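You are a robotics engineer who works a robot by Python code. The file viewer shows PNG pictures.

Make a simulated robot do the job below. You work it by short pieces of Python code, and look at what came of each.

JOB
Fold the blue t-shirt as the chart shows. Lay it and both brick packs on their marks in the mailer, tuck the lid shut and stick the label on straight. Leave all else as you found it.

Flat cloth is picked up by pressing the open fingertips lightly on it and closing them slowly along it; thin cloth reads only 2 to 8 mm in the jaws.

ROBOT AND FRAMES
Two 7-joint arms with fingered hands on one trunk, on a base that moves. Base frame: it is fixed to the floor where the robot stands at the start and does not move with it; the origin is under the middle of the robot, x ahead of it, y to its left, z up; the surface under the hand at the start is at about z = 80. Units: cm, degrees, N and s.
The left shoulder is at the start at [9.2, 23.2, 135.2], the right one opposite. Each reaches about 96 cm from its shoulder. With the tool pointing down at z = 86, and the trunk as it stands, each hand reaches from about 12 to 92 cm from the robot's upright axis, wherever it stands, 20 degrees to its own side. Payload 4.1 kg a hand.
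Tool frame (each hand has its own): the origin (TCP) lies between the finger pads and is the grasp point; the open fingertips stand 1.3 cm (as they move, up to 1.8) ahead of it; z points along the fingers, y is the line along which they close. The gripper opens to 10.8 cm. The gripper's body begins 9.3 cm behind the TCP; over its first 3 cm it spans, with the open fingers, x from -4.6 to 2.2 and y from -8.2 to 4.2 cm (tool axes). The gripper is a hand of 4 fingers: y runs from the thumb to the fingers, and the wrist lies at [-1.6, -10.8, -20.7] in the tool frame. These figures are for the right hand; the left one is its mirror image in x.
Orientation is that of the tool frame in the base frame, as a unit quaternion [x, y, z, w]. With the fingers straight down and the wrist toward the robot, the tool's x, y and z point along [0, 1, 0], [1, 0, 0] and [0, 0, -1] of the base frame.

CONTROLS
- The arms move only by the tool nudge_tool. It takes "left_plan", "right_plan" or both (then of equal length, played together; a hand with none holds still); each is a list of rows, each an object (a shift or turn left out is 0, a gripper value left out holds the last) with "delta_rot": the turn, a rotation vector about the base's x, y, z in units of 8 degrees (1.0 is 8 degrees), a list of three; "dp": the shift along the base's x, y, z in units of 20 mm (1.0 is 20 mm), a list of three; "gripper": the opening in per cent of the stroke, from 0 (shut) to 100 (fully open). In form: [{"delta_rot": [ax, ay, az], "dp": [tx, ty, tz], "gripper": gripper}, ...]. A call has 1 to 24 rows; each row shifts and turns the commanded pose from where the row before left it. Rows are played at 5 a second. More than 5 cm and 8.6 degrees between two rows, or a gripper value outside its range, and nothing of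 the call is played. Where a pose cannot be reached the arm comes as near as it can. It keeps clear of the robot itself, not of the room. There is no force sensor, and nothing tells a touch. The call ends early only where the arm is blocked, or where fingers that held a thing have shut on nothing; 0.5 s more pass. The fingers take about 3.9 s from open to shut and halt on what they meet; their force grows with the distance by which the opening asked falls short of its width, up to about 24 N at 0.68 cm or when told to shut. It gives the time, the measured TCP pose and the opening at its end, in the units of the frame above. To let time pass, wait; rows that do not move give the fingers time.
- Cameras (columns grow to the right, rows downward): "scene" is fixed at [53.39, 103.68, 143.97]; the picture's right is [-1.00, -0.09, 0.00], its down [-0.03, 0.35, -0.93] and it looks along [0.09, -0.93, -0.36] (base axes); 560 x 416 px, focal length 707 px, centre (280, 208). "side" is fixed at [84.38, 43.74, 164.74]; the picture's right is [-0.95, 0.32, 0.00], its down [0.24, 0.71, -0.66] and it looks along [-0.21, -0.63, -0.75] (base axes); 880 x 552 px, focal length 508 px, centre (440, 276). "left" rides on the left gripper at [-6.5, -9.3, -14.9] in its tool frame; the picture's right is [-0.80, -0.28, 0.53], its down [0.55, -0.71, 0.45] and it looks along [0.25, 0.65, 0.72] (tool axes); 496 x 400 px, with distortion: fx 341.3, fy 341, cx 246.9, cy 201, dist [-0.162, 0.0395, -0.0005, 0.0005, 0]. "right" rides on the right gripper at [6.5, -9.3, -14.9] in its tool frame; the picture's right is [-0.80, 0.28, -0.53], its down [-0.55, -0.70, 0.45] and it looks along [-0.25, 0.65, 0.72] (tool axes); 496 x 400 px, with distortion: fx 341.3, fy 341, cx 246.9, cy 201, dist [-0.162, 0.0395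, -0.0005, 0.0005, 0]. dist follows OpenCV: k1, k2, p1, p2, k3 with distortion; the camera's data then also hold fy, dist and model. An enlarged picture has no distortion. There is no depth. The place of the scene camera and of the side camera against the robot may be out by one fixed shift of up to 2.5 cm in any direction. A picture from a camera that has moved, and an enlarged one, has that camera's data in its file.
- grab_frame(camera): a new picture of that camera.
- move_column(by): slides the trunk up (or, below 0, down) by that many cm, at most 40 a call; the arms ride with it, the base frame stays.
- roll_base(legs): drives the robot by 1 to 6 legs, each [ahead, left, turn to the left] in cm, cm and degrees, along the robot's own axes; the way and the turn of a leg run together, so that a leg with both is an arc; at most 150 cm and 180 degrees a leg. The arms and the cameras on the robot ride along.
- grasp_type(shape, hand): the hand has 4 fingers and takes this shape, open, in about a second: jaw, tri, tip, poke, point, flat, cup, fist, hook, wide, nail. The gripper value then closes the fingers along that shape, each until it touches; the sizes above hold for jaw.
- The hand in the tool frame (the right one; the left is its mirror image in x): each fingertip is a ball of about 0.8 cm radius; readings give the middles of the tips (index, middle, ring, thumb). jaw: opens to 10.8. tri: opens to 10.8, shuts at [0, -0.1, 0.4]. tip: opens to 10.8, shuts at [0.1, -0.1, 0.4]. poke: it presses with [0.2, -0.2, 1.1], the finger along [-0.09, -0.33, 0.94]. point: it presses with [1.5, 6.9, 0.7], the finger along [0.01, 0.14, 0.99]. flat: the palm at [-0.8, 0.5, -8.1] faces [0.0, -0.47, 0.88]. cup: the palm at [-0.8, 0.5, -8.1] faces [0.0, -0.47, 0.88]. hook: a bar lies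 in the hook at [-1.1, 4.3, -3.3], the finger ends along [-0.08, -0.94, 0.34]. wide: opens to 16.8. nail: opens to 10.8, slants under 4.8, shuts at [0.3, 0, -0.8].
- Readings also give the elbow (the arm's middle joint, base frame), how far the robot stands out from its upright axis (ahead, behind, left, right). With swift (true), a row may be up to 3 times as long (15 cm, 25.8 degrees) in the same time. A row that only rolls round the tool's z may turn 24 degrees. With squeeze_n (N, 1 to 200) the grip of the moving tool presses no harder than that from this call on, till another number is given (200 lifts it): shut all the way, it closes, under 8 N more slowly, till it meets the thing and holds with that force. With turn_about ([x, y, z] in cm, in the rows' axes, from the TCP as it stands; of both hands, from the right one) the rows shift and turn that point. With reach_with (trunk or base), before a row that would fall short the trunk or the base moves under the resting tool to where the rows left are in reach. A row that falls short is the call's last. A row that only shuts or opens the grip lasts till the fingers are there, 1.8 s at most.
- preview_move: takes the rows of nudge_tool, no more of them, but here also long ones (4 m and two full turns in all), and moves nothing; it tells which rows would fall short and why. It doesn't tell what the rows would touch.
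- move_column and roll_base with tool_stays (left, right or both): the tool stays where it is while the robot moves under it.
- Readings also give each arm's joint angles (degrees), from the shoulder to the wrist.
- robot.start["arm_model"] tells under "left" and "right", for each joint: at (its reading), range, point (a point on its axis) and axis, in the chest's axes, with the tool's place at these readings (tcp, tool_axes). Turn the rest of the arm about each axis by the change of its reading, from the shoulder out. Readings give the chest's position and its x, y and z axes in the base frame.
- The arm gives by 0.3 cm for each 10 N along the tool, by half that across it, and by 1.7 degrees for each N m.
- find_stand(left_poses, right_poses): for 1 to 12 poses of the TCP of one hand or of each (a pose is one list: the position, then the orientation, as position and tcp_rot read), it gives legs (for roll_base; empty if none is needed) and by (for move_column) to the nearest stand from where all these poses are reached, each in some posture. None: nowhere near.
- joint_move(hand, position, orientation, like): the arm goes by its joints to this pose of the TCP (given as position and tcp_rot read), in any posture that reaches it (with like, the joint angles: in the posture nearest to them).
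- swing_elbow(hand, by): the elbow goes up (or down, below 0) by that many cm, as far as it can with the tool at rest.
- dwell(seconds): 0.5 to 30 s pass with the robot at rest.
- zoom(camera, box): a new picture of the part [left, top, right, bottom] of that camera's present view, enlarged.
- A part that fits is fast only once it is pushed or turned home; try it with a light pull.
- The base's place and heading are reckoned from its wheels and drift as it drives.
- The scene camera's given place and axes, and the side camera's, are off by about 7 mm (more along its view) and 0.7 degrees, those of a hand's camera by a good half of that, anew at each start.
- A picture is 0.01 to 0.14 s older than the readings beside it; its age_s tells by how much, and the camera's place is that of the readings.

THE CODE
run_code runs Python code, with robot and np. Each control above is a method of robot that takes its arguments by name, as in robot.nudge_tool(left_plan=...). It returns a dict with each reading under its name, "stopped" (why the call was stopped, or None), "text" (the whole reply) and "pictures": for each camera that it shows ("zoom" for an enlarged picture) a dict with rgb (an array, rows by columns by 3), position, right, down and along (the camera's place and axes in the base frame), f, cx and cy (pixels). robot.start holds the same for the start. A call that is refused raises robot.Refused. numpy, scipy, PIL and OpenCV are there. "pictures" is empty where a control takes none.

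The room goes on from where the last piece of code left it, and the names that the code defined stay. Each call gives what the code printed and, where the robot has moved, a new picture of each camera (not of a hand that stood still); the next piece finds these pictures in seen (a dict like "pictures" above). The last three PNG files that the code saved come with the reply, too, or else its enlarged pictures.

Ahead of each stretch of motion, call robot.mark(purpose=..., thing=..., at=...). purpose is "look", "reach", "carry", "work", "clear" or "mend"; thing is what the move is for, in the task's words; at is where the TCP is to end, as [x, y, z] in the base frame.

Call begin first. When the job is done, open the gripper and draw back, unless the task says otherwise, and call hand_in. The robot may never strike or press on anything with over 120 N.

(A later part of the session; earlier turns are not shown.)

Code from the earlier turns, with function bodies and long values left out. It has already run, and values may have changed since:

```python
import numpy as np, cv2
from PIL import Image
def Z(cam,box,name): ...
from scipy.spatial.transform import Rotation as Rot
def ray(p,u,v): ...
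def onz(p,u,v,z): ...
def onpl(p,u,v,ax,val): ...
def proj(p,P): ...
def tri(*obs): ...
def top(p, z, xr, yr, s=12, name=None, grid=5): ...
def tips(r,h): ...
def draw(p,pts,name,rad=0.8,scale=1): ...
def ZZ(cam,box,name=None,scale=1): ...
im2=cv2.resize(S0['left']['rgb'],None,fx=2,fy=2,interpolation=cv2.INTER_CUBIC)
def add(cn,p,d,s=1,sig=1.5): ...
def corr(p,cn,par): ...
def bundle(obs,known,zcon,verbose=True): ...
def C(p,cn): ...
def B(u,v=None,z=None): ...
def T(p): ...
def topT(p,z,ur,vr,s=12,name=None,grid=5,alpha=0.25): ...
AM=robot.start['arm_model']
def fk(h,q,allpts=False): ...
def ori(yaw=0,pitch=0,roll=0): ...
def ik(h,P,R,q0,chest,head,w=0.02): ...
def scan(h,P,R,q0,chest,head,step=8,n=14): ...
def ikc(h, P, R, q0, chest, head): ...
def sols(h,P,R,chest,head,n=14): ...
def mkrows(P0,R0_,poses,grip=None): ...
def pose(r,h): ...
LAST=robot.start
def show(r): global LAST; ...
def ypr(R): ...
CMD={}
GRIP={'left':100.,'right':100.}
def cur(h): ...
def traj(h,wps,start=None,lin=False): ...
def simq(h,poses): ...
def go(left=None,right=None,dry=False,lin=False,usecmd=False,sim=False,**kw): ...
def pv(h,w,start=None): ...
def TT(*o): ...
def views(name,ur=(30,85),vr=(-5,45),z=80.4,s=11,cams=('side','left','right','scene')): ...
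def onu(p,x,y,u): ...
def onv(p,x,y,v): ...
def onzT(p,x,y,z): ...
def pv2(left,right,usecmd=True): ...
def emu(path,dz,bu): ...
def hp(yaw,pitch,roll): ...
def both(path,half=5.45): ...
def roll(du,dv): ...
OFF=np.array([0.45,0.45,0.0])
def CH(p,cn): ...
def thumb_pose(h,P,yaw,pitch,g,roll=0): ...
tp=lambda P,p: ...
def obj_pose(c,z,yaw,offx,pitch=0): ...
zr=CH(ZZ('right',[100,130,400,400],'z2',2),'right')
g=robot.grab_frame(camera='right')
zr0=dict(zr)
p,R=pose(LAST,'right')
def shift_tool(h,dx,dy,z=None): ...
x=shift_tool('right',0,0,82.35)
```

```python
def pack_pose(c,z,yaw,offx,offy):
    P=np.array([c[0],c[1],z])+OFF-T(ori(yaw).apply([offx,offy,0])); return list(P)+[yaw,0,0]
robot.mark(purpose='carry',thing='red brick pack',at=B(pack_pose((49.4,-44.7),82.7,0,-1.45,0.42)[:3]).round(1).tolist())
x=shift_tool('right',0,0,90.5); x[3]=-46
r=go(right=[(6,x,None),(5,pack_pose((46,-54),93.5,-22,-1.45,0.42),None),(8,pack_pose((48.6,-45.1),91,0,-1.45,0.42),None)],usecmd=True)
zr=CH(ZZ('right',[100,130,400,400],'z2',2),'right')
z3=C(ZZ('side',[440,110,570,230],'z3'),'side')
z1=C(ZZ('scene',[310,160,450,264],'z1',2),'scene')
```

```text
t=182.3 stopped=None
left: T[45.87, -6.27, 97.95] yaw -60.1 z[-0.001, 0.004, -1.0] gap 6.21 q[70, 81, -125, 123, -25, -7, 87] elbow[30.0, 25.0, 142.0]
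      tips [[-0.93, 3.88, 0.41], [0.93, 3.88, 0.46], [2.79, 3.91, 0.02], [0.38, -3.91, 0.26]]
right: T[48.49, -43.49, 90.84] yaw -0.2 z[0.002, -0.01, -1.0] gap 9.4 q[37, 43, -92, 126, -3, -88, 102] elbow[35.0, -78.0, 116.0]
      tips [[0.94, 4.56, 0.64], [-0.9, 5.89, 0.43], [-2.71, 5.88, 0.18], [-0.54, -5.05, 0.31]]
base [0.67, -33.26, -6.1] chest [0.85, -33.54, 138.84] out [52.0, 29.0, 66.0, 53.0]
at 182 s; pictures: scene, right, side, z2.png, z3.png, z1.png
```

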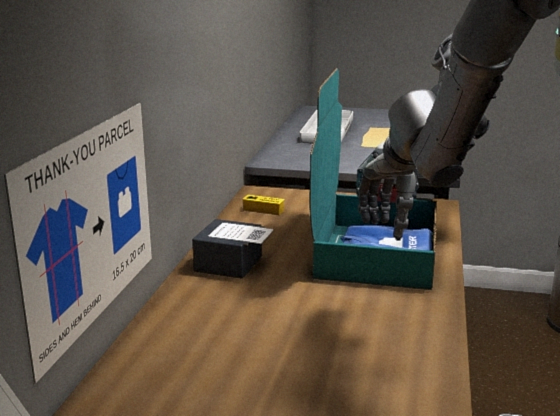

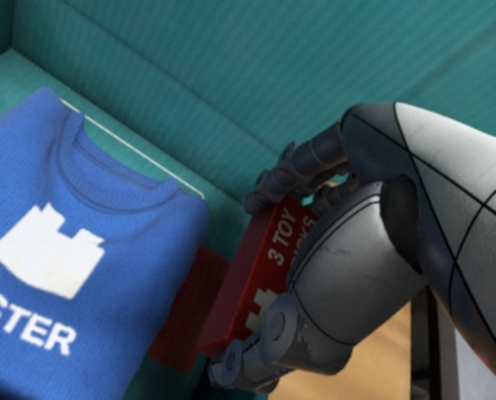

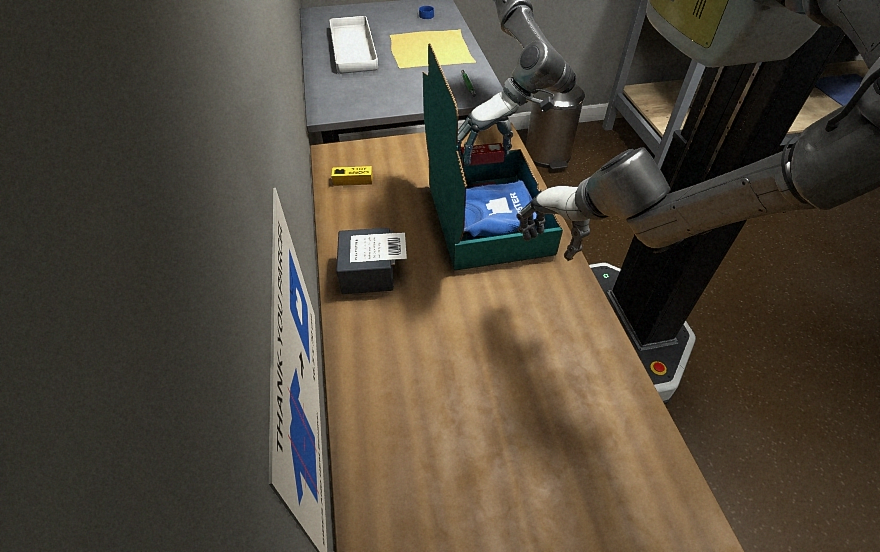

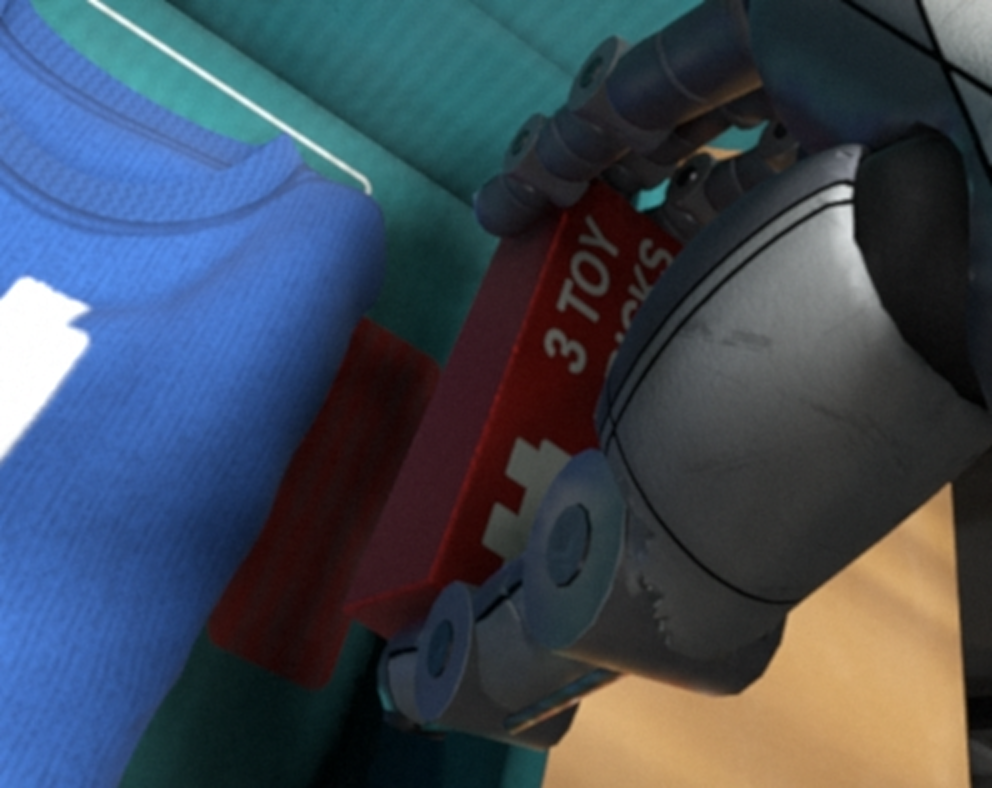

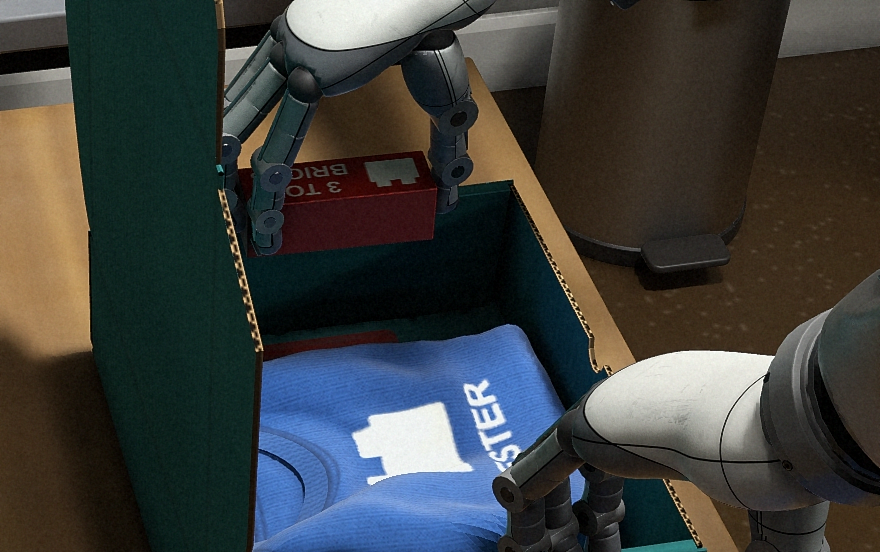

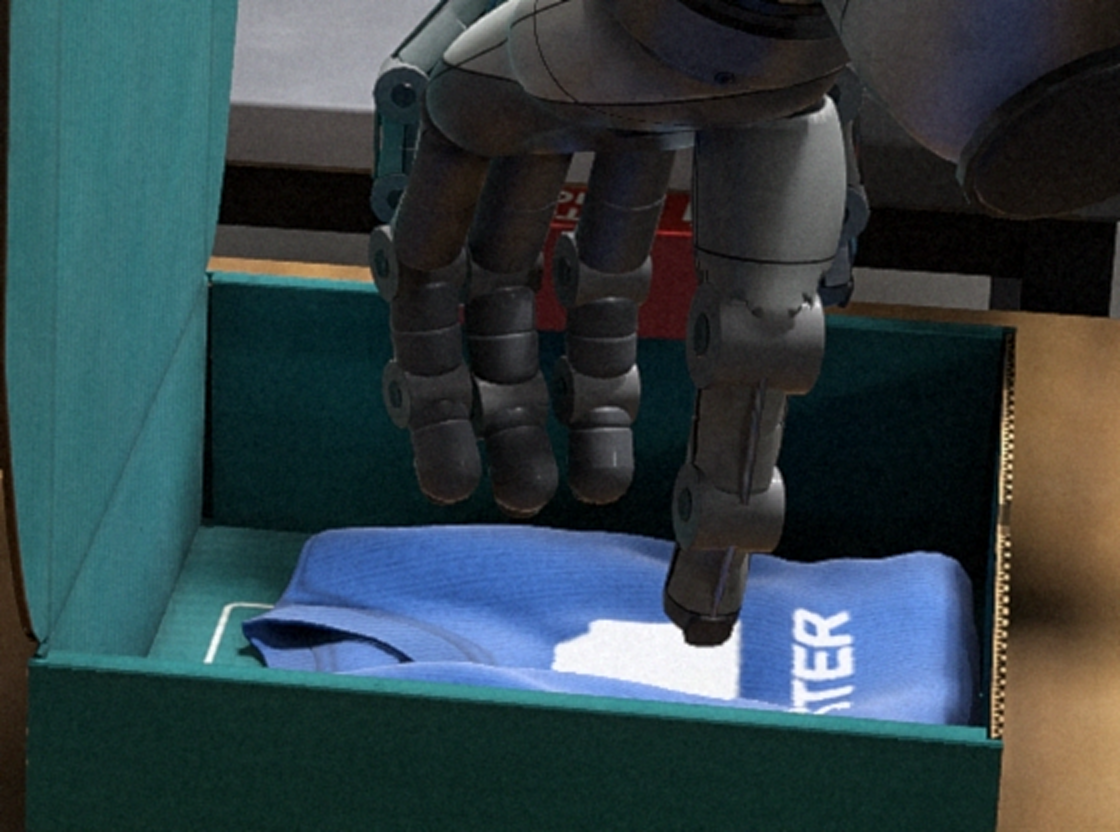

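```python
p,R=pose(LAST,'right')
def ontool(pic,x,y,zt,h='right'):
    p,R=pose(LAST,h); o,d=ray(pic,x,y); o=R.inv().apply(o+B(OFF)-p); d=R.inv().apply(d); return (o+d*(zt-o[2])/d[2]).round(2)
print('top edge',ontool(zr,280,105,-0.8),ontool(zr,216,291,-0.8),'bottom corner',ontool(zr,172.5,304,2.34),ontool(zr,250,120,2.34))
print('red mark',[onzT(zr,x/2,y/2,80.28).round(2)[:2].tolist() for x,y in((205,643),(322,694),(365,316),(435,360))])
print('wall foot',[onzT(zr,x/2,y/2,80.28).round(2)[:2].tolist() for x,y in((312,780),(372,685))], 'wall top outer',[onzT(zr,x/2,y/2,87.9).round(2)[:2].tolist() for x,y in((545,780),(553,748))],'inner',onzT(zr,502/2,780/2,87.9).round(2))
print('tips',(T(tips(LAST,'right'))-OFF).round(2))
```

```text
top edge [ 0.14  4.3  -0.8 ] [ 0.27 -4.22 -0.8 ] bottom corner [ 0.35 -4.27  2.34] [0.02 5.28 2.34]
red mark [[43.93, -43.55], [44.06, -46.97], [54.44, -43.76], [54.43, -46.57]]
wall foot [[42.25, -47.53], [44.78, -48.23]] wall top outer [[42.83, -49.09], [43.42, -49.12]] inner [ 42.49 -48.13  87.9 ]
tips [[ 52.6  -43.03  90.2 ]
 [ 53.93 -44.87  90.43]
 [ 53.91 -46.68  90.7 ]
 [ 42.99 -44.46  90.52]]
at 182 s; pictures: none, as the robot has not moved
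```

```python
c0=np.array(CMD['right']); m=np.array(cur('right')); ERR=c0[:3]-m[:3]; print('cmd-meas',ERR.round(2))
def PP(c,z,yaw=0,ox=-1.47,oy=0.75):
    x=pack_pose(c,z,yaw,ox,oy); return list(np.array(x[:3])+ERR)+x[3:]
r=go(right=[(7,PP((48.8,-45.3),83.4),None),(4,PP((49.3,-44.85),82.85),None),(2,PP((49.3,-44.85),82.65),None)],usecmd=True)
zr=CH(ZZ('right',[100,130,400,400],'z2',2),'right')
z3=C(ZZ('side',[440,110,570,230],'z3'),'side')
```

```text
cmd-meas [0.14 0.29 0.16]
t=185.4 stopped=None
left: T[45.88, -6.26, 97.95] yaw -60.1 z[-0.001, 0.004, -1.0] gap 6.21 q[70, 81, -125, 123, -25, -7, 87] elbow[30.0, 25.0, 142.0]
      tips [[-0.93, 3.88, 0.41], [0.93, 3.88, 0.46], [2.79, 3.91, 0.02], [0.38, -3.91, 0.26]]
right: T[49.0, -42.9, 82.62] yaw -0.2 z[0.002, -0.01, -1.0] gap 9.42 q[33, 39, -94, 112, -8, -78, 105] elbow[33.0, -76.0, 113.0]
      tips [[0.81, 4.41, 0.63], [-1.03, 6.13, 0.36], [-2.74, 6.01, 0.04], [-0.6, -4.93, 0.33]]
base [0.67, -33.26, -6.1] chest [0.85, -33.53, 138.89] out [52.0, 29.0, 66.0, 51.0]
at 185 s; pictures: scene, right, side, z2.png, z3.png
```

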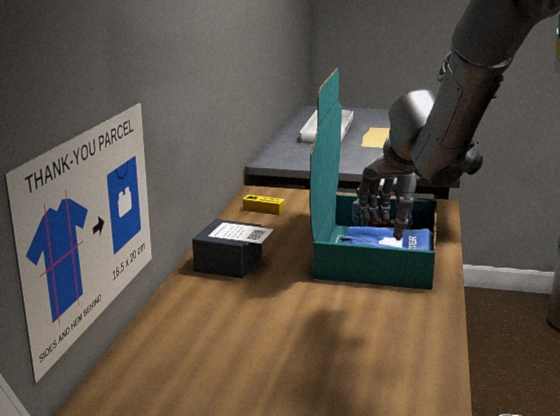

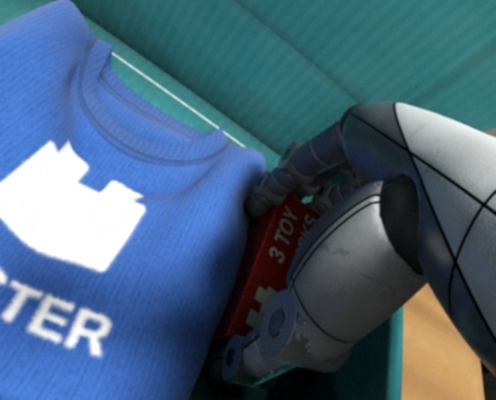

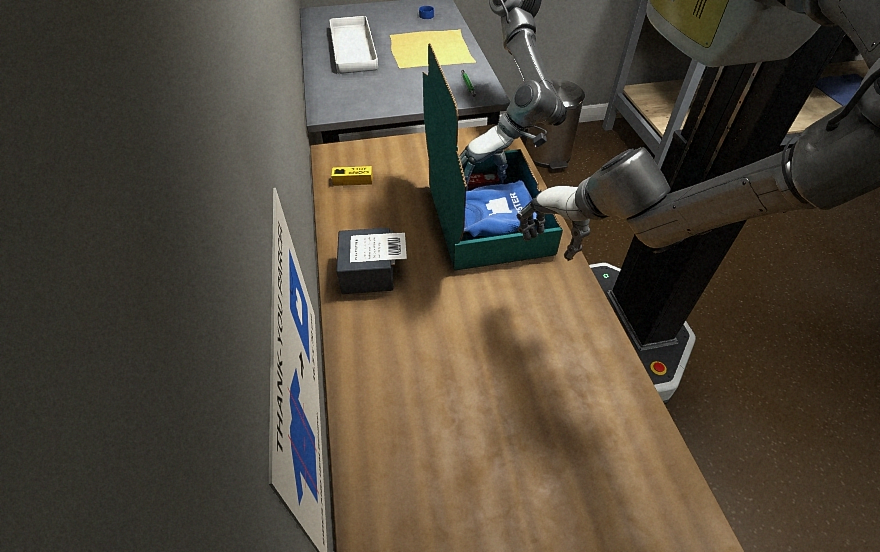

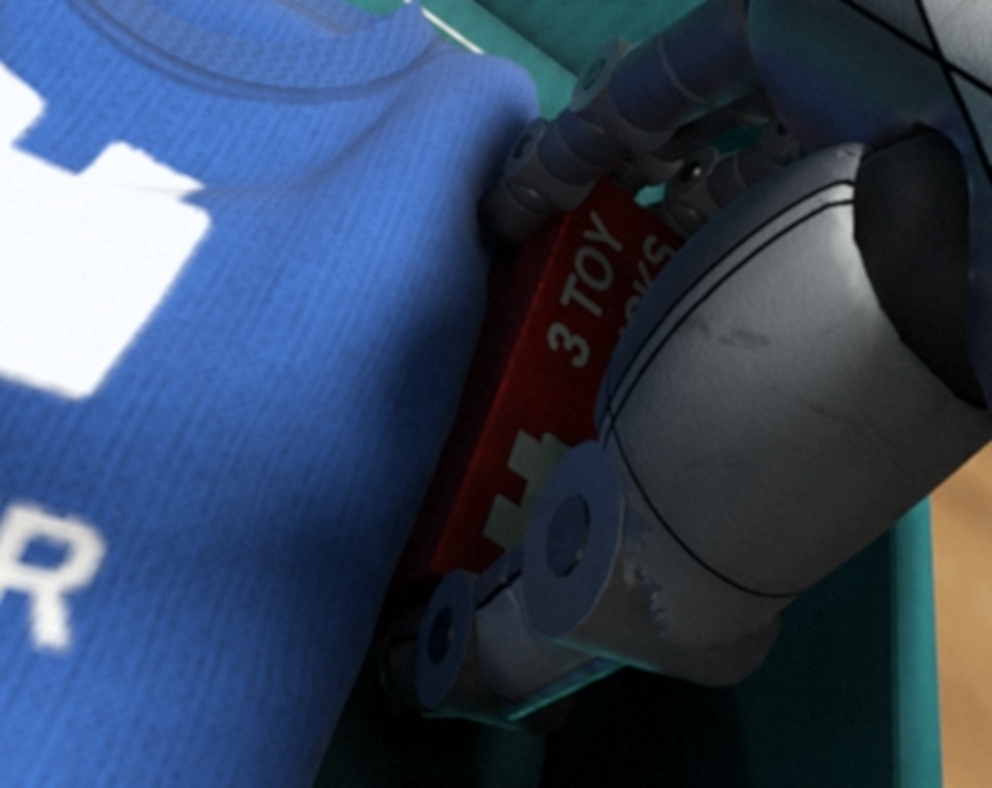

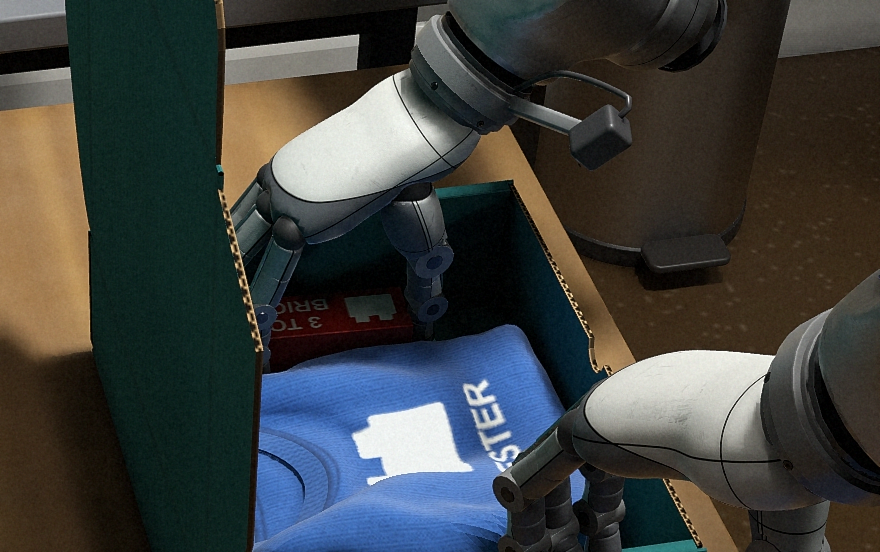

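```python
robot.mark(purpose='clear',thing='red brick pack',at=B(48,-45,94).round(1).tolist())
x=list(CMD['right']); x1=list(x); x1[2]+=0.3; x2=list(x); x2[2]+=4; x3=list(x); x3[2]=94; x3[1]-=2; x3[0]-=1
r=go(right=[(4,x1,76),(2,x1,76),(3,x2,76),(4,x3,76)],usecmd=True)
def chestRT(r):
    return np.array(r['chest position']),np.array(r['chest axes']).T
def frames(h,q):
    m=AM[h]; R=np.eye(3); t=np.zeros(3); pts=[];ax=[]
    for i in range(7):
        a=np.array(m['axis'][i]); a=a/np.linalg.norm(a); p=np.array(m['point'][i])
        pts.append(R@p+t); ax.append(R@a)
        Ri=Rot.from_rotvec(a*np.radians(q[i]-m['at'][i])).as_matrix()
        t=t+R@(p-Ri@p); R=R@Ri
    return np.array(pts),np.array(ax)
c,Rc=chestRT(LAST); pic=C(r['pictures']['side'],'side'); im=cv2.resize(pic['rgb'],None,fx=1.5,fy=1.5)
pic2=C(r['pictures']['scene'],'scene'); im2=cv2.resize(pic2['rgb'],None,fx=2,fy=2)
for h in('left','right'):
    P,A=frames(h,LAST[h+'_joint angles']); P=P@Rc.T+c-B(OFF); A=A@Rc.T
    for pc,I,s in((pic,im,1.5),(pic2,im2,2)):
        f=lambda X:tuple((proj(pc,X)*s).round().astype(int).tolist())
        cv2.line(I,f(P[3]),f(P[5]),(255,255,0),1); cv2.line(I,f(P[1]),f(P[3]),(255,255,0),1)
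        cv2.line(I,f(P[5]),f(P[5]+10*A[5]),(255,0,0),2); cv2.line(I,f(P[5]),f(P[5]-10*A[5]),(0,255,0),2); cv2.line(I,f(P[5]),f(P[5]+6*A[6]),(255,0,255),2)
Image.fromarray(im[:520,560:]).save('z1.png');Image.fromarray(im2[:560,560:]).save('z2.png')
```

```text
t=189.3 stopped=None
left: T[45.85, -6.28, 97.96] yaw -60.1 z[-0.001, 0.004, -1.0] gap 6.21 q[70, 81, -125, 123, -25, -7, 87] elbow[30.0, 25.0, 142.0]
      tips [[-0.93, 3.88, 0.41], [0.93, 3.88, 0.46], [2.79, 3.91, 0.02], [0.38, -3.91, 0.26]]
right: T[47.96, -44.92, 93.85] yaw -0.2 z[0.003, -0.005, -1.0] gap 12.69 q[37, 46, -90, 132, -2, -90, 101] elbow[35.0, -80.0, 117.0]
      tips [[0.89, 7.07, -0.29], [-1.06, 7.12, -0.12], [-2.86, 7.24, -0.61], [-0.76, -7.02, -0.44]]
base [0.67, -33.26, -6.1] chest [0.82, -33.56, 138.92] out [52.0, 29.0, 66.0, 54.0]
Traceback (most recent call last):
  File "code78", line 15, in <module>
    c,Rc=chestRT(LAST); pic=C(r['pictures']['side'],'side'); im=cv2.resize(pic['rgb'],None,fx=1.5,fy=1.5)
                              ~~~~~~~~~~~~~^^^^^^^^
KeyError: 'side'
at 189 s; pictures: scene, right, side
```

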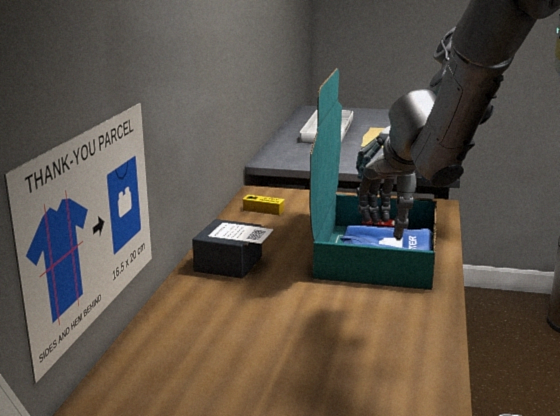

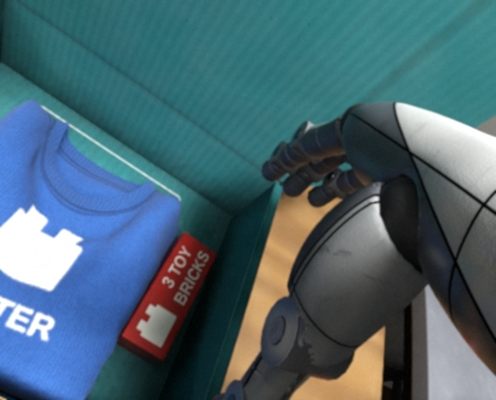

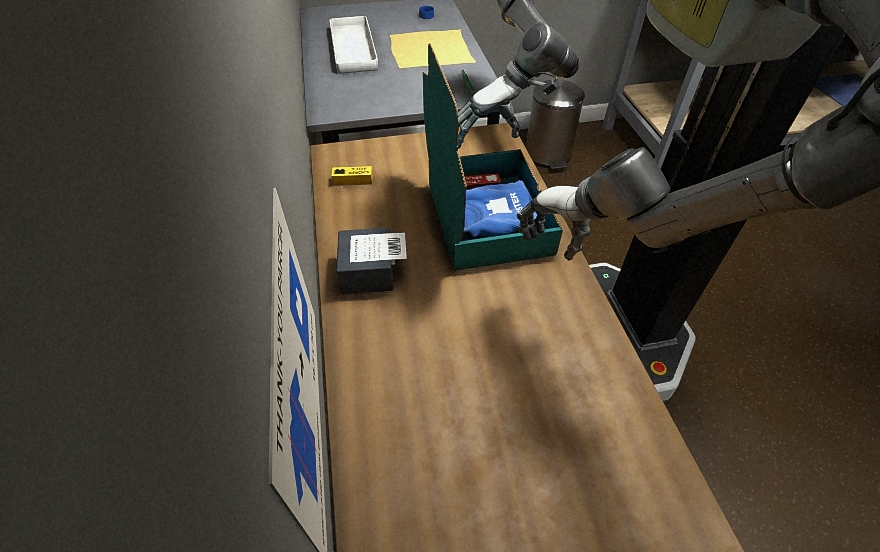

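```python
rr=CH(seen['right'],'right')
print('red top corners',[onzT(rr,x,y,83.42).round(2)[:2].tolist() for x,y in((186,232),(217,254),(163,360),(122,336))])
print('shirt right edge',[onzT(rr,x,y,82.5).round(1)[:2].tolist() for x,y in((181,204),(176,238),(120,338),(90,392))])
c,Rc=chestRT(LAST); pic=C(seen['side'],'side'); im=cv2.resize(pic['rgb'],None,fx=1.5,fy=1.5)
pic2=C(seen['scene'],'scene'); im2=cv2.resize(pic2['rgb'],None,fx=2,fy=2)
for h in('left','right'):
    P,A=frames(h,LAST[h+'_joint angles']); P=P@Rc.T+c-B(OFF); A=A@Rc.T
    for pc,I,s in((pic,im,1.5),(pic2,im2,2)):
        f=lambda X:tuple((proj(pc,X)*s).round().astype(int).tolist())
        cv2.line(I,f(P[3]),f(P[5]),(255,255,0),1); cv2.line(I,f(P[1]),f(P[3]),(255,255,0),1)
        cv2.line(I,f(P[5]),f(P[5]+10*A[5]),(255,0,0),2); cv2.line(I,f(P[5]),f(P[5]-10*A[5]),(0,255,0),2); cv2.line(I,f(P[5]),f(P[5]+6*A[6]),(255,0,255),2)
Image.fromarray(im[:520,560:]).save('z1.png');Image.fromarray(im2[:560,560:]).save('z2.png')
def wallview(p,u,vr,zr_,s=14):
    vs=np.arange(vr[1],vr[0],-1/s); zs=np.arange(zr_[1],zr_[0],-1/s)
    Zg,V=np.meshgrid(zs,vs,indexing='ij')
    uv=proj(p,B(np.stack([np.full_like(V,u),V,Zg],-1))).astype(np.float32)
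    im=cv2.remap(p['rgb'],uv[...,0],uv[...,1],cv2.INTER_CUBIC)
    for v in range(int(vr[0]//5*5)+5,int(vr[1])+1,5):
        c_=int((vr[1]-v)*s); cv2.line(im,(c_,0),(c_,8),(255,255,0),1); cv2.putText(im,str(v),(c_+2,20),0,0.4,(255,255,0),1)
    for z in range(int(zr_[0]//5*5)+5,int(zr_[1])+1,5):
        r_=int((zr_[1]-z)*s); cv2.line(im,(0,r_),(8,r_),(255,255,0),1); cv2.putText(im,str(z),(10,r_+4),0,0.4,(255,255,0),1)
    return im
zs_=C(ZZ('side',[380,30,520,280]),'side'); zc_=C(ZZ('scene',[270,55,380,290]),'scene')
Image.fromarray(np.hstack([wallview(zs_,60.85,(-60,-8),(78,122),12),wallview(zc_,60.6,(-60,-8),(78,122),12)])).save('z3.png')
```

```text
red top corners [[54.03, -43.37], [53.8, -46.75], [43.71, -46.02], [43.9, -42.59]]
shirt right edge [[56.9, -41.9], [53.5, -43.0], [43.9, -42.7], [39.8, -42.5]]
at 189 s; pictures: z1.png, z2.png, z3.png
```

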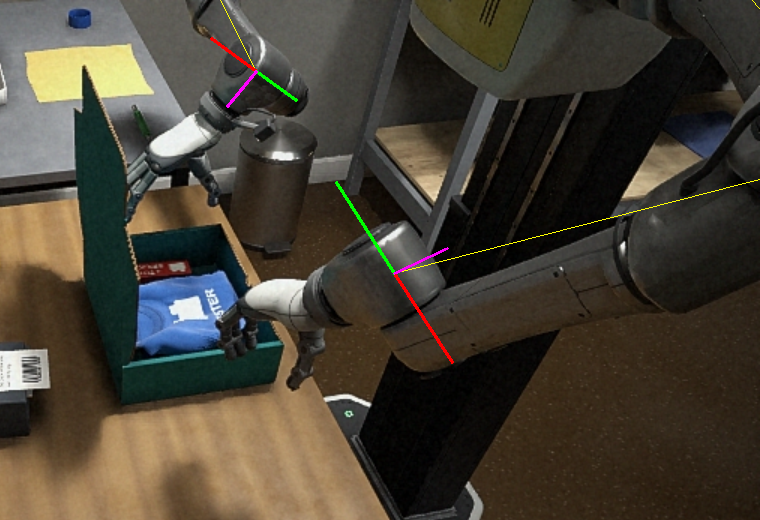

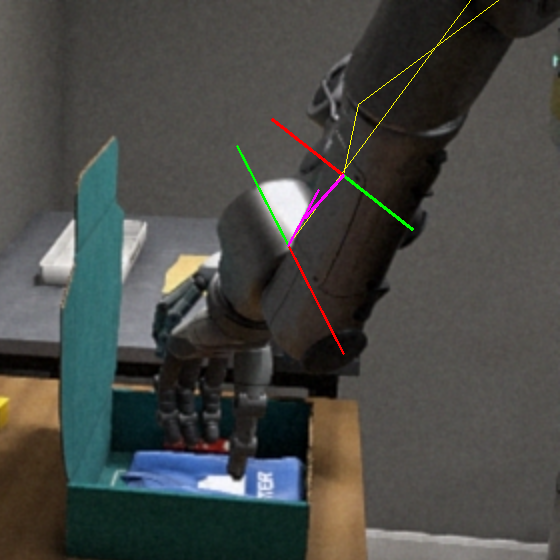

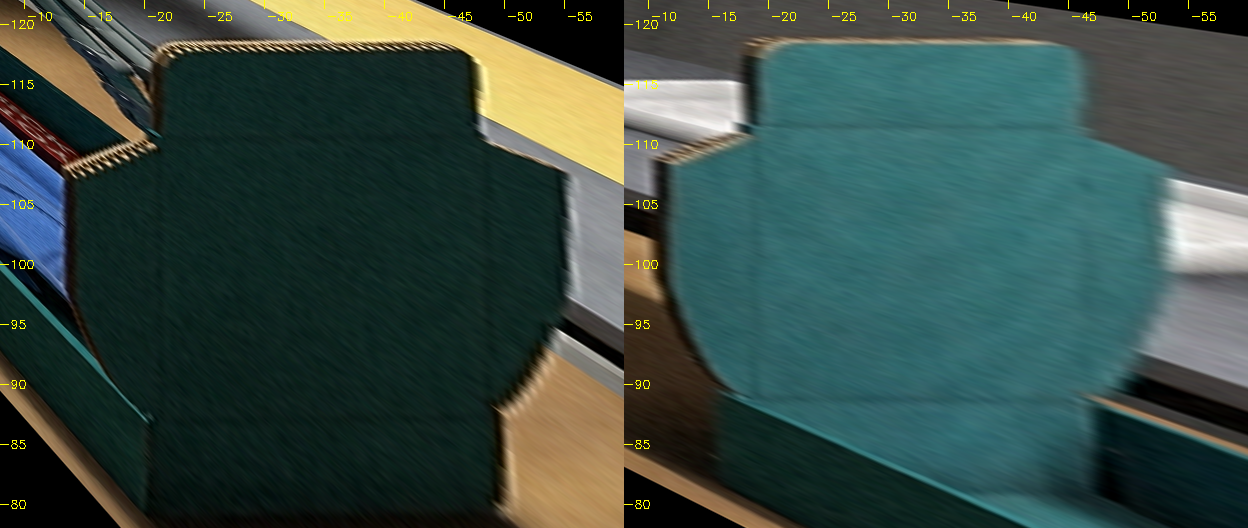

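```python
LID=np.array([(-20.0,88),(-16.5,91),(-13.8,97),(-13.3,107.8),(-20.3,110),(-20.3,118.3),(-47.4,118.3),(-47.4,110),(-54.5,107.8),(-54,97),(-51.3,91),(-47.7,88)])
def lidpts():
    vs,zs=np.meshgrid(np.arange(-56,-12,0.7),np.arange(80,119,0.7))
    pts=np.stack([vs.ravel(),zs.ravel()],1)
    keep=np.array([cv2.pointPolygonTest(LID.astype(np.float32),(float(a),float(b)),False)>=0 for a,b in pts])
    return np.c_[np.full(keep.sum(),60.8),pts[keep]]
LP=lidpts()
def capsules(h,q,r=None):
    r=r or LAST; c,Rc=chestRT(r); P,A=frames(h,q); p,R=fk(h,q); s=1 if h=='left' else -1
    W=lambda X:T(np.array(X)@Rc.T+c)-OFF
    tl=lambda x,y,z:W(p+R@np.array([-s*x,y,z]))
    d=(P[5]-P[3])/np.linalg.norm(P[5]-P[3])
    return dict(upper=(W(P[1]),W(P[3]),7),elbow=(W(P[3]),W(P[3]+12*d),6.5),fore=(W(P[3]+13*d+s*3*A[5]),W(P[5]+s*6.8*A[5]),4.4),
      drum=(tl(-1.6,-12,-22.3),tl(-1.6,-9,-18.3),5.0),hand=(tl(-1.6,-7.5,-16.3),tl(-1.2,1.5,-10),3.6),cam=(tl(6.5,-9.8,-15.4),tl(5,-9,-15),2.4),
      fing=(tl(-1,5.5,-5),tl(-1,6.5,-0.5),3.0),thumb=(tl(-0.5,-5.5,-9),tl(-0.7,-6.8,-0.3),1.6))
def segdist(a,b,X):
    d=b-a; t=np.clip((X-a)@d/(d@d),0,1); return np.linalg.norm(X-a-t[:,None]*d,axis=1).min()
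def clear(h,q,X=None):
    X=LP if X is None else X
    o={k:round(segdist(a,b,X)-rad,1) for k,(a,b,rad) in capsules(h,q).items()}
    k=min(o,key=o.get); return k,float(o[k])
def pack_pose2(c,z,yaw,roll,offx,offy,pitch=0):
    P=np.array([c[0],c[1],z])+OFF-T(ori(yaw,pitch,roll).apply([offx,offy,0])); return list(P)+[yaw,pitch,roll]
yel=(80.0,-55.2); ch=np.array(LAST['chest position']); hd=LAST['robot x, y, heading'][2]
for ro in(0,15,22,30):
    x=pack_pose2(yel,82.2,-8.7,ro,-0.1,0.3); print('roll',ro)
    for q,e in scan('right',B(x[:3]),ori(*x[3:]),np.array([50,40,-90,60,-30,-50,110.]),ch,hd,step=12,n=7):
        print('   ',q,e,clear('right',np.array(q)))
```

```text
roll 0
    [72.0, 28.0, -138.0, 60.0, 26.0, -23.0, 135.0] [50.0, -65.0, 129.0] ('fore', 1.7)
    [67.0, 32.0, -124.0, 61.0, 28.0, -28.0, 119.0] [48.0, -67.0, 127.0] ('fore', 0.8)
    [60.0, 33.0, -107.0, 61.0, 28.0, -34.0, 104.0] [46.0, -69.0, 124.0] ('fore', -1.5)
    [52.0, 33.0, -90.0, 61.0, 25.0, -39.0, 91.0] [44.0, -70.0, 120.0] ('fore', -2.7)
    [45.0, 30.0, -73.0, 59.0, 21.0, -44.0, 78.0] [42.0, -69.0, 116.0] ('fore', -3.5)
    [39.0, 25.0, -56.0, 58.0, 15.0, -47.0, 65.0] [39.0, -67.0, 113.0] ('fore', -4.0)
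    [35.0, 18.0, -39.0, 56.0, 8.0, -49.0, 52.0] [37.0, -64.0, 110.0] ('fore', -4.0)
    [33.0, 10.0, -22.0, 54.0, -0.0, -50.0, 40.0] [36.0, -60.0, 109.0] ('fore', -4.0)
    [33.0, 2.0, -5.0, 52.0, -9.0, -49.0, 29.0] [36.0, -55.0, 108.0] ('fore', -4.1)
    [35.0, -5.0, 12.0, 50.0, -19.0, -47.0, 18.0] [36.0, -51.0, 109.0] ('fore', -4.3)
    [39.0, -11.0, 30.0, 48.0, -28.0, -44.0, 8.0] [37.0, -48.0, 111.0] ('fore', -4.1)
roll 15
    [65.0, 35.0, -126.0, 51.0, -14.0, -9.0, 168.0] [47.0, -69.0, 126.0] ('drum', 4.4)
    [62.0, 36.0, -120.0, 54.0, -1.0, -11.0, 149.0] [46.0, -70.0, 125.0] ('drum', 4.2)
    [58.0, 37.0, -111.0, 57.0, 9.0, -15.0, 131.0] [45.0, -71.0, 124.0] ('drum', 3.8)
    [54.0, 37.0, -99.0, 59.0, 18.0, -19.0, 113.0] [44.0, -72.0, 122.0] ('fore', 2.7)
    [48.0, 36.0, -86.0, 60.0, 23.0, -24.0, 96.0] [42.0, -72.0, 119.0] ('fore', 0.7)
    [42.0, 34.0, -70.0, 60.0, 25.0, -29.0, 80.0] [40.0, -72.0, 116.0] ('fore', 0.1)
    [37.0, 29.0, -54.0, 60.0, 25.0, -34.0, 65.0] [38.0, -70.0, 113.0] ('fore', -1.3)
    [32.0, 23.0, -38.0, 59.0, 22.0, -39.0, 50.0] [36.0, -67.0, 110.0] ('fore', -1.7)
    [30.0, 15.0, -21.0, 58.0, 17.0, -43.0, 37.0] [35.0, -63.0, 108.0] ('fore', -2.6)
    [30.0, 7.0, -5.0, 56.0, 11.0, -46.0, 23.0] [35.0, -58.0, 108.0] ('fore', -3.4)
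    [33.0, -1.0, 12.0, 55.0, 4.0, -47.0, 11.0] [36.0, -54.0, 108.0] ('fore', -3.9)
roll 22
    [55.0, 37.0, -105.0, 48.0, -21.0, -3.0, 159.0] [44.0, -72.0, 122.0] ('drum', 5.4)
    [53.0, 38.0, -102.0, 51.0, -6.0, -6.0, 142.0] [44.0, -72.0, 121.0] ('drum', 6.3)
    [51.0, 38.0, -97.0, 55.0, 8.0, -10.0, 124.0] [43.0, -73.0, 121.0] ('drum', 5.7)
    [48.0, 37.0, -88.0, 57.0, 19.0, -14.0, 105.0] [42.0, -73.0, 119.0] ('fore', 3.6)
    [43.0, 36.0, -76.0, 59.0, 27.0, -19.0, 88.0] [40.0, -73.0, 117.0] ('fore', 2.0)
    [39.0, 33.0, -62.0, 60.0, 31.0, -24.0, 71.0] [38.0, -72.0, 115.0] ('fore', 0.6)
    [34.0, 28.0, -47.0, 60.0, 32.0, -30.0, 56.0] [37.0, -70.0, 112.0] ('fore', -0.3)
    [31.0, 21.0, -31.0, 59.0, 29.0, -36.0, 41.0] [35.0, -67.0, 110.0] ('fore', -1.1)
    [29.0, 13.0, -14.0, 58.0, 25.0, -41.0, 28.0] [35.0, -62.0, 108.0] ('fore', -1.5)
    [30.0, 5.0, 3.0, 56.0, 18.0, -45.0, 15.0] [35.0, -58.0, 108.0] ('fore', -1.9)
roll 30
    [41.0, 34.0, -68.0, 38.0, -53.0, 11.0, 164.0] [40.0, -72.0, 116.0] ('cam', 6.6)
    [44.0, 35.0, -78.0, 41.0, -35.0, 7.0, 155.0] [40.0, -72.0, 117.0] ('cam', 6.9)
    [45.0, 36.0, -84.0, 45.0, -17.0, 3.0, 142.0] [41.0, -73.0, 118.0] ('cam', 6.6)
    [45.0, 37.0, -86.0, 49.0, -0.0, -0.0, 126.0] [41.0, -73.0, 118.0] ('cam', 6.4)
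    [45.0, 37.0, -84.0, 53.0, 15.0, -4.0, 109.0] [40.0, -73.0, 118.0] ('fore', 6.3)
    [43.0, 36.0, -78.0, 56.0, 28.0, -8.0, 91.0] [40.0, -73.0, 117.0] ('fore', 3.7)
    [40.0, 35.0, -68.0, 58.0, 38.0, -14.0, 74.0] [39.0, -73.0, 116.0] ('fore', 2.6)
    [36.0, 32.0, -55.0, 59.0, 43.0, -20.0, 57.0] [37.0, -72.0, 113.0] ('fore', 1.8)
    [32.0, 27.0, -39.0, 58.0, 44.0, -27.0, 42.0] [36.0, -69.0, 111.0] ('fore', 2.2)
    [30.0, 20.0, -23.0, 58.0, 40.0, -34.0, 29.0] [35.0, -66.0, 109.0] ('fore', 1.5)
    [29.0, 12.0, -6.0, 56.0, 35.0, -41.0, 17.0] [35.0, -62.0, 108.0] ('fore', 1.3)
at 189 s; pictures: none, as the robot has not moved
```

```python
def simclear(h,wps,X=None,start=None):
    poses=traj(h,wps,start=start if start is not None else CMD[h])[1]
    q=np.array(LAST[h+'_joint angles'],float); ch=np.array(LAST['chest position']); hd=LAST['robot x, y, heading'][2]; o=[]
    for P,R in poses:
        q,ep,er,pts=ik(h,P,R,q,ch,hd); o.append(clear(h,q,X))
    print(o[::2],'min',min(o,key=lambda a:a[1]),'end q',q.round(0))
def YP(c,z,yaw=-8.7,ro=25,ox=-1.3,oy=0.2):
    x=pack_pose2(c,z,yaw,ro,ox,oy); return list(np.array(x[:3])+ERR)+x[3:]
w=[(6,[51,-62,94,0,0,12],None),(9,[73,-64.5,91,-4,0,25],None),(7,YP((79.7,-55.4),86),None)]
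simclear('right',w+[(2,YP(yel,81.9),None)])
robot.mark(purpose='reach',thing='yellow brick pack',at=B(YP(yel,81.9)[:3]).round(1).tolist())
r=go(right=w,usecmd=True)
print(clear('right',np.array(LAST['right_joint angles'])))
zr=CH(ZZ('right',[100,130,400,400],'z2',2),'right')
```

```text
[('fing', 3.7), ('fing', 4.4), ('fing', 7.3), ('fing', 8.1), ('fing', 8.9), ('cam', 10.8), ('cam', 8.9), ('cam', 8.9), ('cam', 7.5), ('cam', 5.7), ('fore', 4.5), ('fore', 3.6)] min ('fore', 3.4) end q [ 47.  36. -86.  56.  19. -12. 105.]
t=194.3 stopped=None
left: T[45.85, -6.31, 97.97] yaw -60.1 z[0.001, 0.004, -1.0] gap 6.21 q[70, 81, -125, 123, -25, -7, 87] elbow[30.0, 25.0, 142.0]
      tips [[-0.93, 3.88, 0.41], [0.93, 3.88, 0.46], [2.79, 3.91, 0.02], [0.38, -3.91, 0.26]]
right: T[80.14, -53.79, 86.5] yaw -8.9 z[0.065, 0.41, -0.91] gap 12.69 q[49, 43, -86, 68, 19, -19, 106] elbow[41.0, -76.0, 121.0]
      tips [[0.89, 7.07, -0.29], [-1.06, 7.12, -0.12], [-2.86, 7.24, -0.61], [-0.76, -7.02, -0.44]]
base [0.67, -33.26, -6.1] chest [0.94, -33.61, 138.93] out [84.0, 29.0, 66.0, 51.0]
('fore', 3.3)
at 194 s; pictures: scene, right, side, z2.png
```

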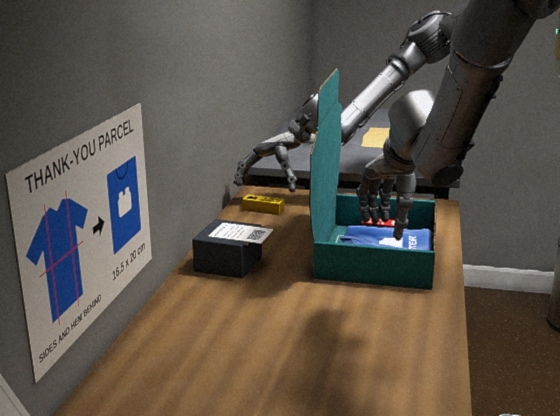

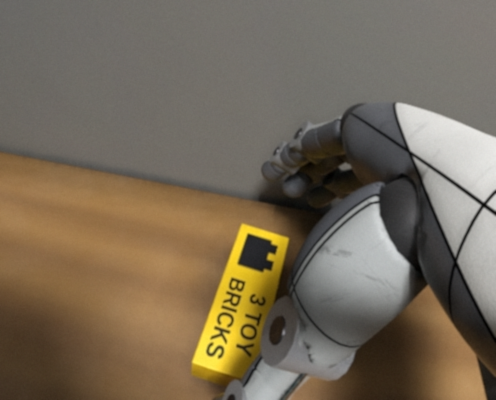

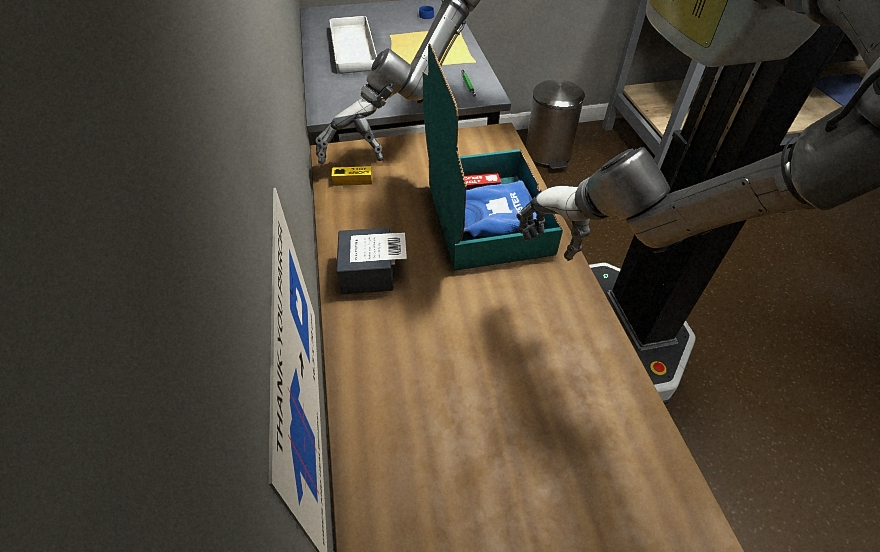

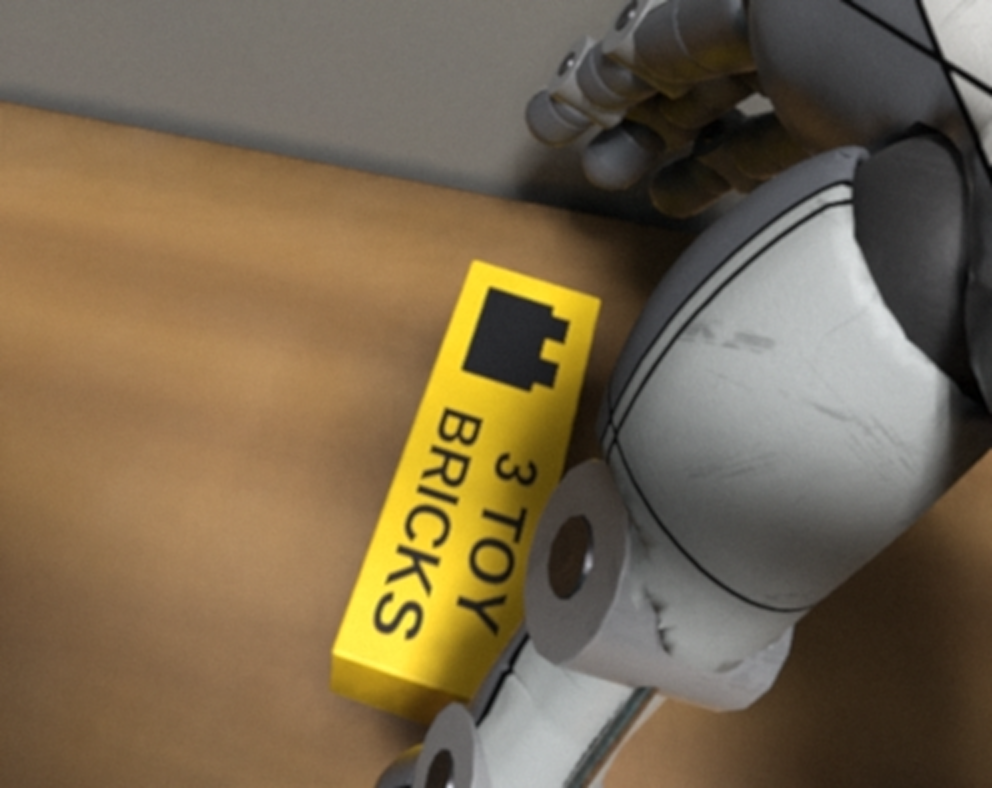

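```python
import inspect
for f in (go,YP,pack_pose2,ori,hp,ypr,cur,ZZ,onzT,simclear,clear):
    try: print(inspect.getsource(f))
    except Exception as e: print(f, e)
print(cur('right'), cur('left'), GRIP)
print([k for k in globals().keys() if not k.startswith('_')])
for c in ('side','scene','right'):
    p=robot.grab_frame(camera=c)['pictures'][c]
    from PIL import Image
    Image.fromarray(p['rgb']).save(f'{c}_now.png')
```

```text
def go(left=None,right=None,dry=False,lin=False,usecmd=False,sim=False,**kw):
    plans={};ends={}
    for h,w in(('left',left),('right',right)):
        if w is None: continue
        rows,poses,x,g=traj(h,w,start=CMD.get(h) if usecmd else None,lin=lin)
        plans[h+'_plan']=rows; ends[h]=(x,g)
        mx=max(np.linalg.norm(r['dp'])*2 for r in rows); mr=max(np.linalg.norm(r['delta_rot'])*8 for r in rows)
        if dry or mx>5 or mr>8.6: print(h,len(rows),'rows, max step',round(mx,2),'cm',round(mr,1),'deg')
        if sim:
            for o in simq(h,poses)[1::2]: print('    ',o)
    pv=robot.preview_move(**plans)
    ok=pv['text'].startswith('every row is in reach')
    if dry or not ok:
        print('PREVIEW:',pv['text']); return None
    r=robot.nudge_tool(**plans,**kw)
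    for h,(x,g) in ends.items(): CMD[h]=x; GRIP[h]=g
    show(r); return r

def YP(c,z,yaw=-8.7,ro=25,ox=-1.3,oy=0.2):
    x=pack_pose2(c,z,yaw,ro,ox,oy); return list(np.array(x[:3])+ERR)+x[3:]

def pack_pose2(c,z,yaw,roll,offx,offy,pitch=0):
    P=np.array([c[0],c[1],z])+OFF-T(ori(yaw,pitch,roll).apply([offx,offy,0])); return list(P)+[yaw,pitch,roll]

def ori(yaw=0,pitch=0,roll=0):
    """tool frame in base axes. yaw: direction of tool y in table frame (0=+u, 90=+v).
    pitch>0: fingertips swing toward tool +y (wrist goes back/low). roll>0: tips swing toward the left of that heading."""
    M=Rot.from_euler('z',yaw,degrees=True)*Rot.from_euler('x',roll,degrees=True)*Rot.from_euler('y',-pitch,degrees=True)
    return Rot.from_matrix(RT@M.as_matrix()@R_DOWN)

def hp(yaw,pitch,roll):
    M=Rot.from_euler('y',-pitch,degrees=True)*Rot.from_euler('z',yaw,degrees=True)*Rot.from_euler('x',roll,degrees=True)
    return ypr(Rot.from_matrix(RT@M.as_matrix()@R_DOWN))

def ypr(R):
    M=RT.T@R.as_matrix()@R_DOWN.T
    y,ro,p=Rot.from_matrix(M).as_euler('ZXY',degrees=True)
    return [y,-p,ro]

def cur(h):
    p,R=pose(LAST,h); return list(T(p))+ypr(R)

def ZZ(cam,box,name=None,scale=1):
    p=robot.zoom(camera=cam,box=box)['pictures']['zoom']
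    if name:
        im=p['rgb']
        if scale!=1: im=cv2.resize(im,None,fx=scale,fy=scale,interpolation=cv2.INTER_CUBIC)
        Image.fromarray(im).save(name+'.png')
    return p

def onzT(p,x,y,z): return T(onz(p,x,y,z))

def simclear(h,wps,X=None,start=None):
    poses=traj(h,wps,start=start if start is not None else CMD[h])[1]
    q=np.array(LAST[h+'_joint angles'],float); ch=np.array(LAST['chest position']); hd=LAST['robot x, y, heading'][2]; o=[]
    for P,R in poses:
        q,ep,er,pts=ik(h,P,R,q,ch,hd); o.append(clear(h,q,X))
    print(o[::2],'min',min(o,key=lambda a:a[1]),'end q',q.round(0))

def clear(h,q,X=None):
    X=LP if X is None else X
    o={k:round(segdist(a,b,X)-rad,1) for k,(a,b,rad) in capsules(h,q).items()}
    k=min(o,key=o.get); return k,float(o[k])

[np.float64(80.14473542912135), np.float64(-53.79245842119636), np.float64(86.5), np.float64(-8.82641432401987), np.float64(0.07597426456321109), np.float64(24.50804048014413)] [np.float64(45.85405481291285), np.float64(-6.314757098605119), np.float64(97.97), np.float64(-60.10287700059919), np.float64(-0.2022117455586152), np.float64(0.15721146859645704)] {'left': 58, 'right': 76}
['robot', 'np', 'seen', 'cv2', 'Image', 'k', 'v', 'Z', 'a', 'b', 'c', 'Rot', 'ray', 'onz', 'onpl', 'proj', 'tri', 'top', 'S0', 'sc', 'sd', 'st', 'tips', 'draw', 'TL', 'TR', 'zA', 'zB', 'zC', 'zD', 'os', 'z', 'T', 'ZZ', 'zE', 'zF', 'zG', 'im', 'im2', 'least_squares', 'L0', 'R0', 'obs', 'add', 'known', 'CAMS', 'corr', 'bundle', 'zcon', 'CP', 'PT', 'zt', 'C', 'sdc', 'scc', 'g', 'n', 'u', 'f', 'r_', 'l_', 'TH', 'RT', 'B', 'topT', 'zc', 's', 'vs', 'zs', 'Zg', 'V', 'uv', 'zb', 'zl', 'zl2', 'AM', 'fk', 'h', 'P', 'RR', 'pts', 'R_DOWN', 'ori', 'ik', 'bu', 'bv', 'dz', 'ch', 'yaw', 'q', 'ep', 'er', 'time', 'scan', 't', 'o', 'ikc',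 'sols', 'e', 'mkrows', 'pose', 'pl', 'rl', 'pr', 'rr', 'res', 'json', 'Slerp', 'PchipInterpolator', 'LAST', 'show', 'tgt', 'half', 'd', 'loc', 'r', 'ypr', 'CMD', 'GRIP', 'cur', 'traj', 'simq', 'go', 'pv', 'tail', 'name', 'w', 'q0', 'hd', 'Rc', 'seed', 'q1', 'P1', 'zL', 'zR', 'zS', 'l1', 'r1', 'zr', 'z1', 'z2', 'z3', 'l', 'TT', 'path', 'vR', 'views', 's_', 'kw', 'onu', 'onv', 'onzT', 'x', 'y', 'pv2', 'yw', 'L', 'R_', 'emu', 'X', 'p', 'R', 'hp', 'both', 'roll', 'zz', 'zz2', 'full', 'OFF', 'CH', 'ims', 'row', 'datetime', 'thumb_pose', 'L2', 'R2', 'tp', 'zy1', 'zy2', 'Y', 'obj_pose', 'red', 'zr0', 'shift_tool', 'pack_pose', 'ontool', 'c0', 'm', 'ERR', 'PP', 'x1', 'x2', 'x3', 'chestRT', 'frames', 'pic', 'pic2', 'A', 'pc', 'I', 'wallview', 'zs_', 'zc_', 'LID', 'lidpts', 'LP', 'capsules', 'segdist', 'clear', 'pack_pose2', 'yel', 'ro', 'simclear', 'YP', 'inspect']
at 194 s; pictures: side_now.png, scene_now.png, right_now.png
```

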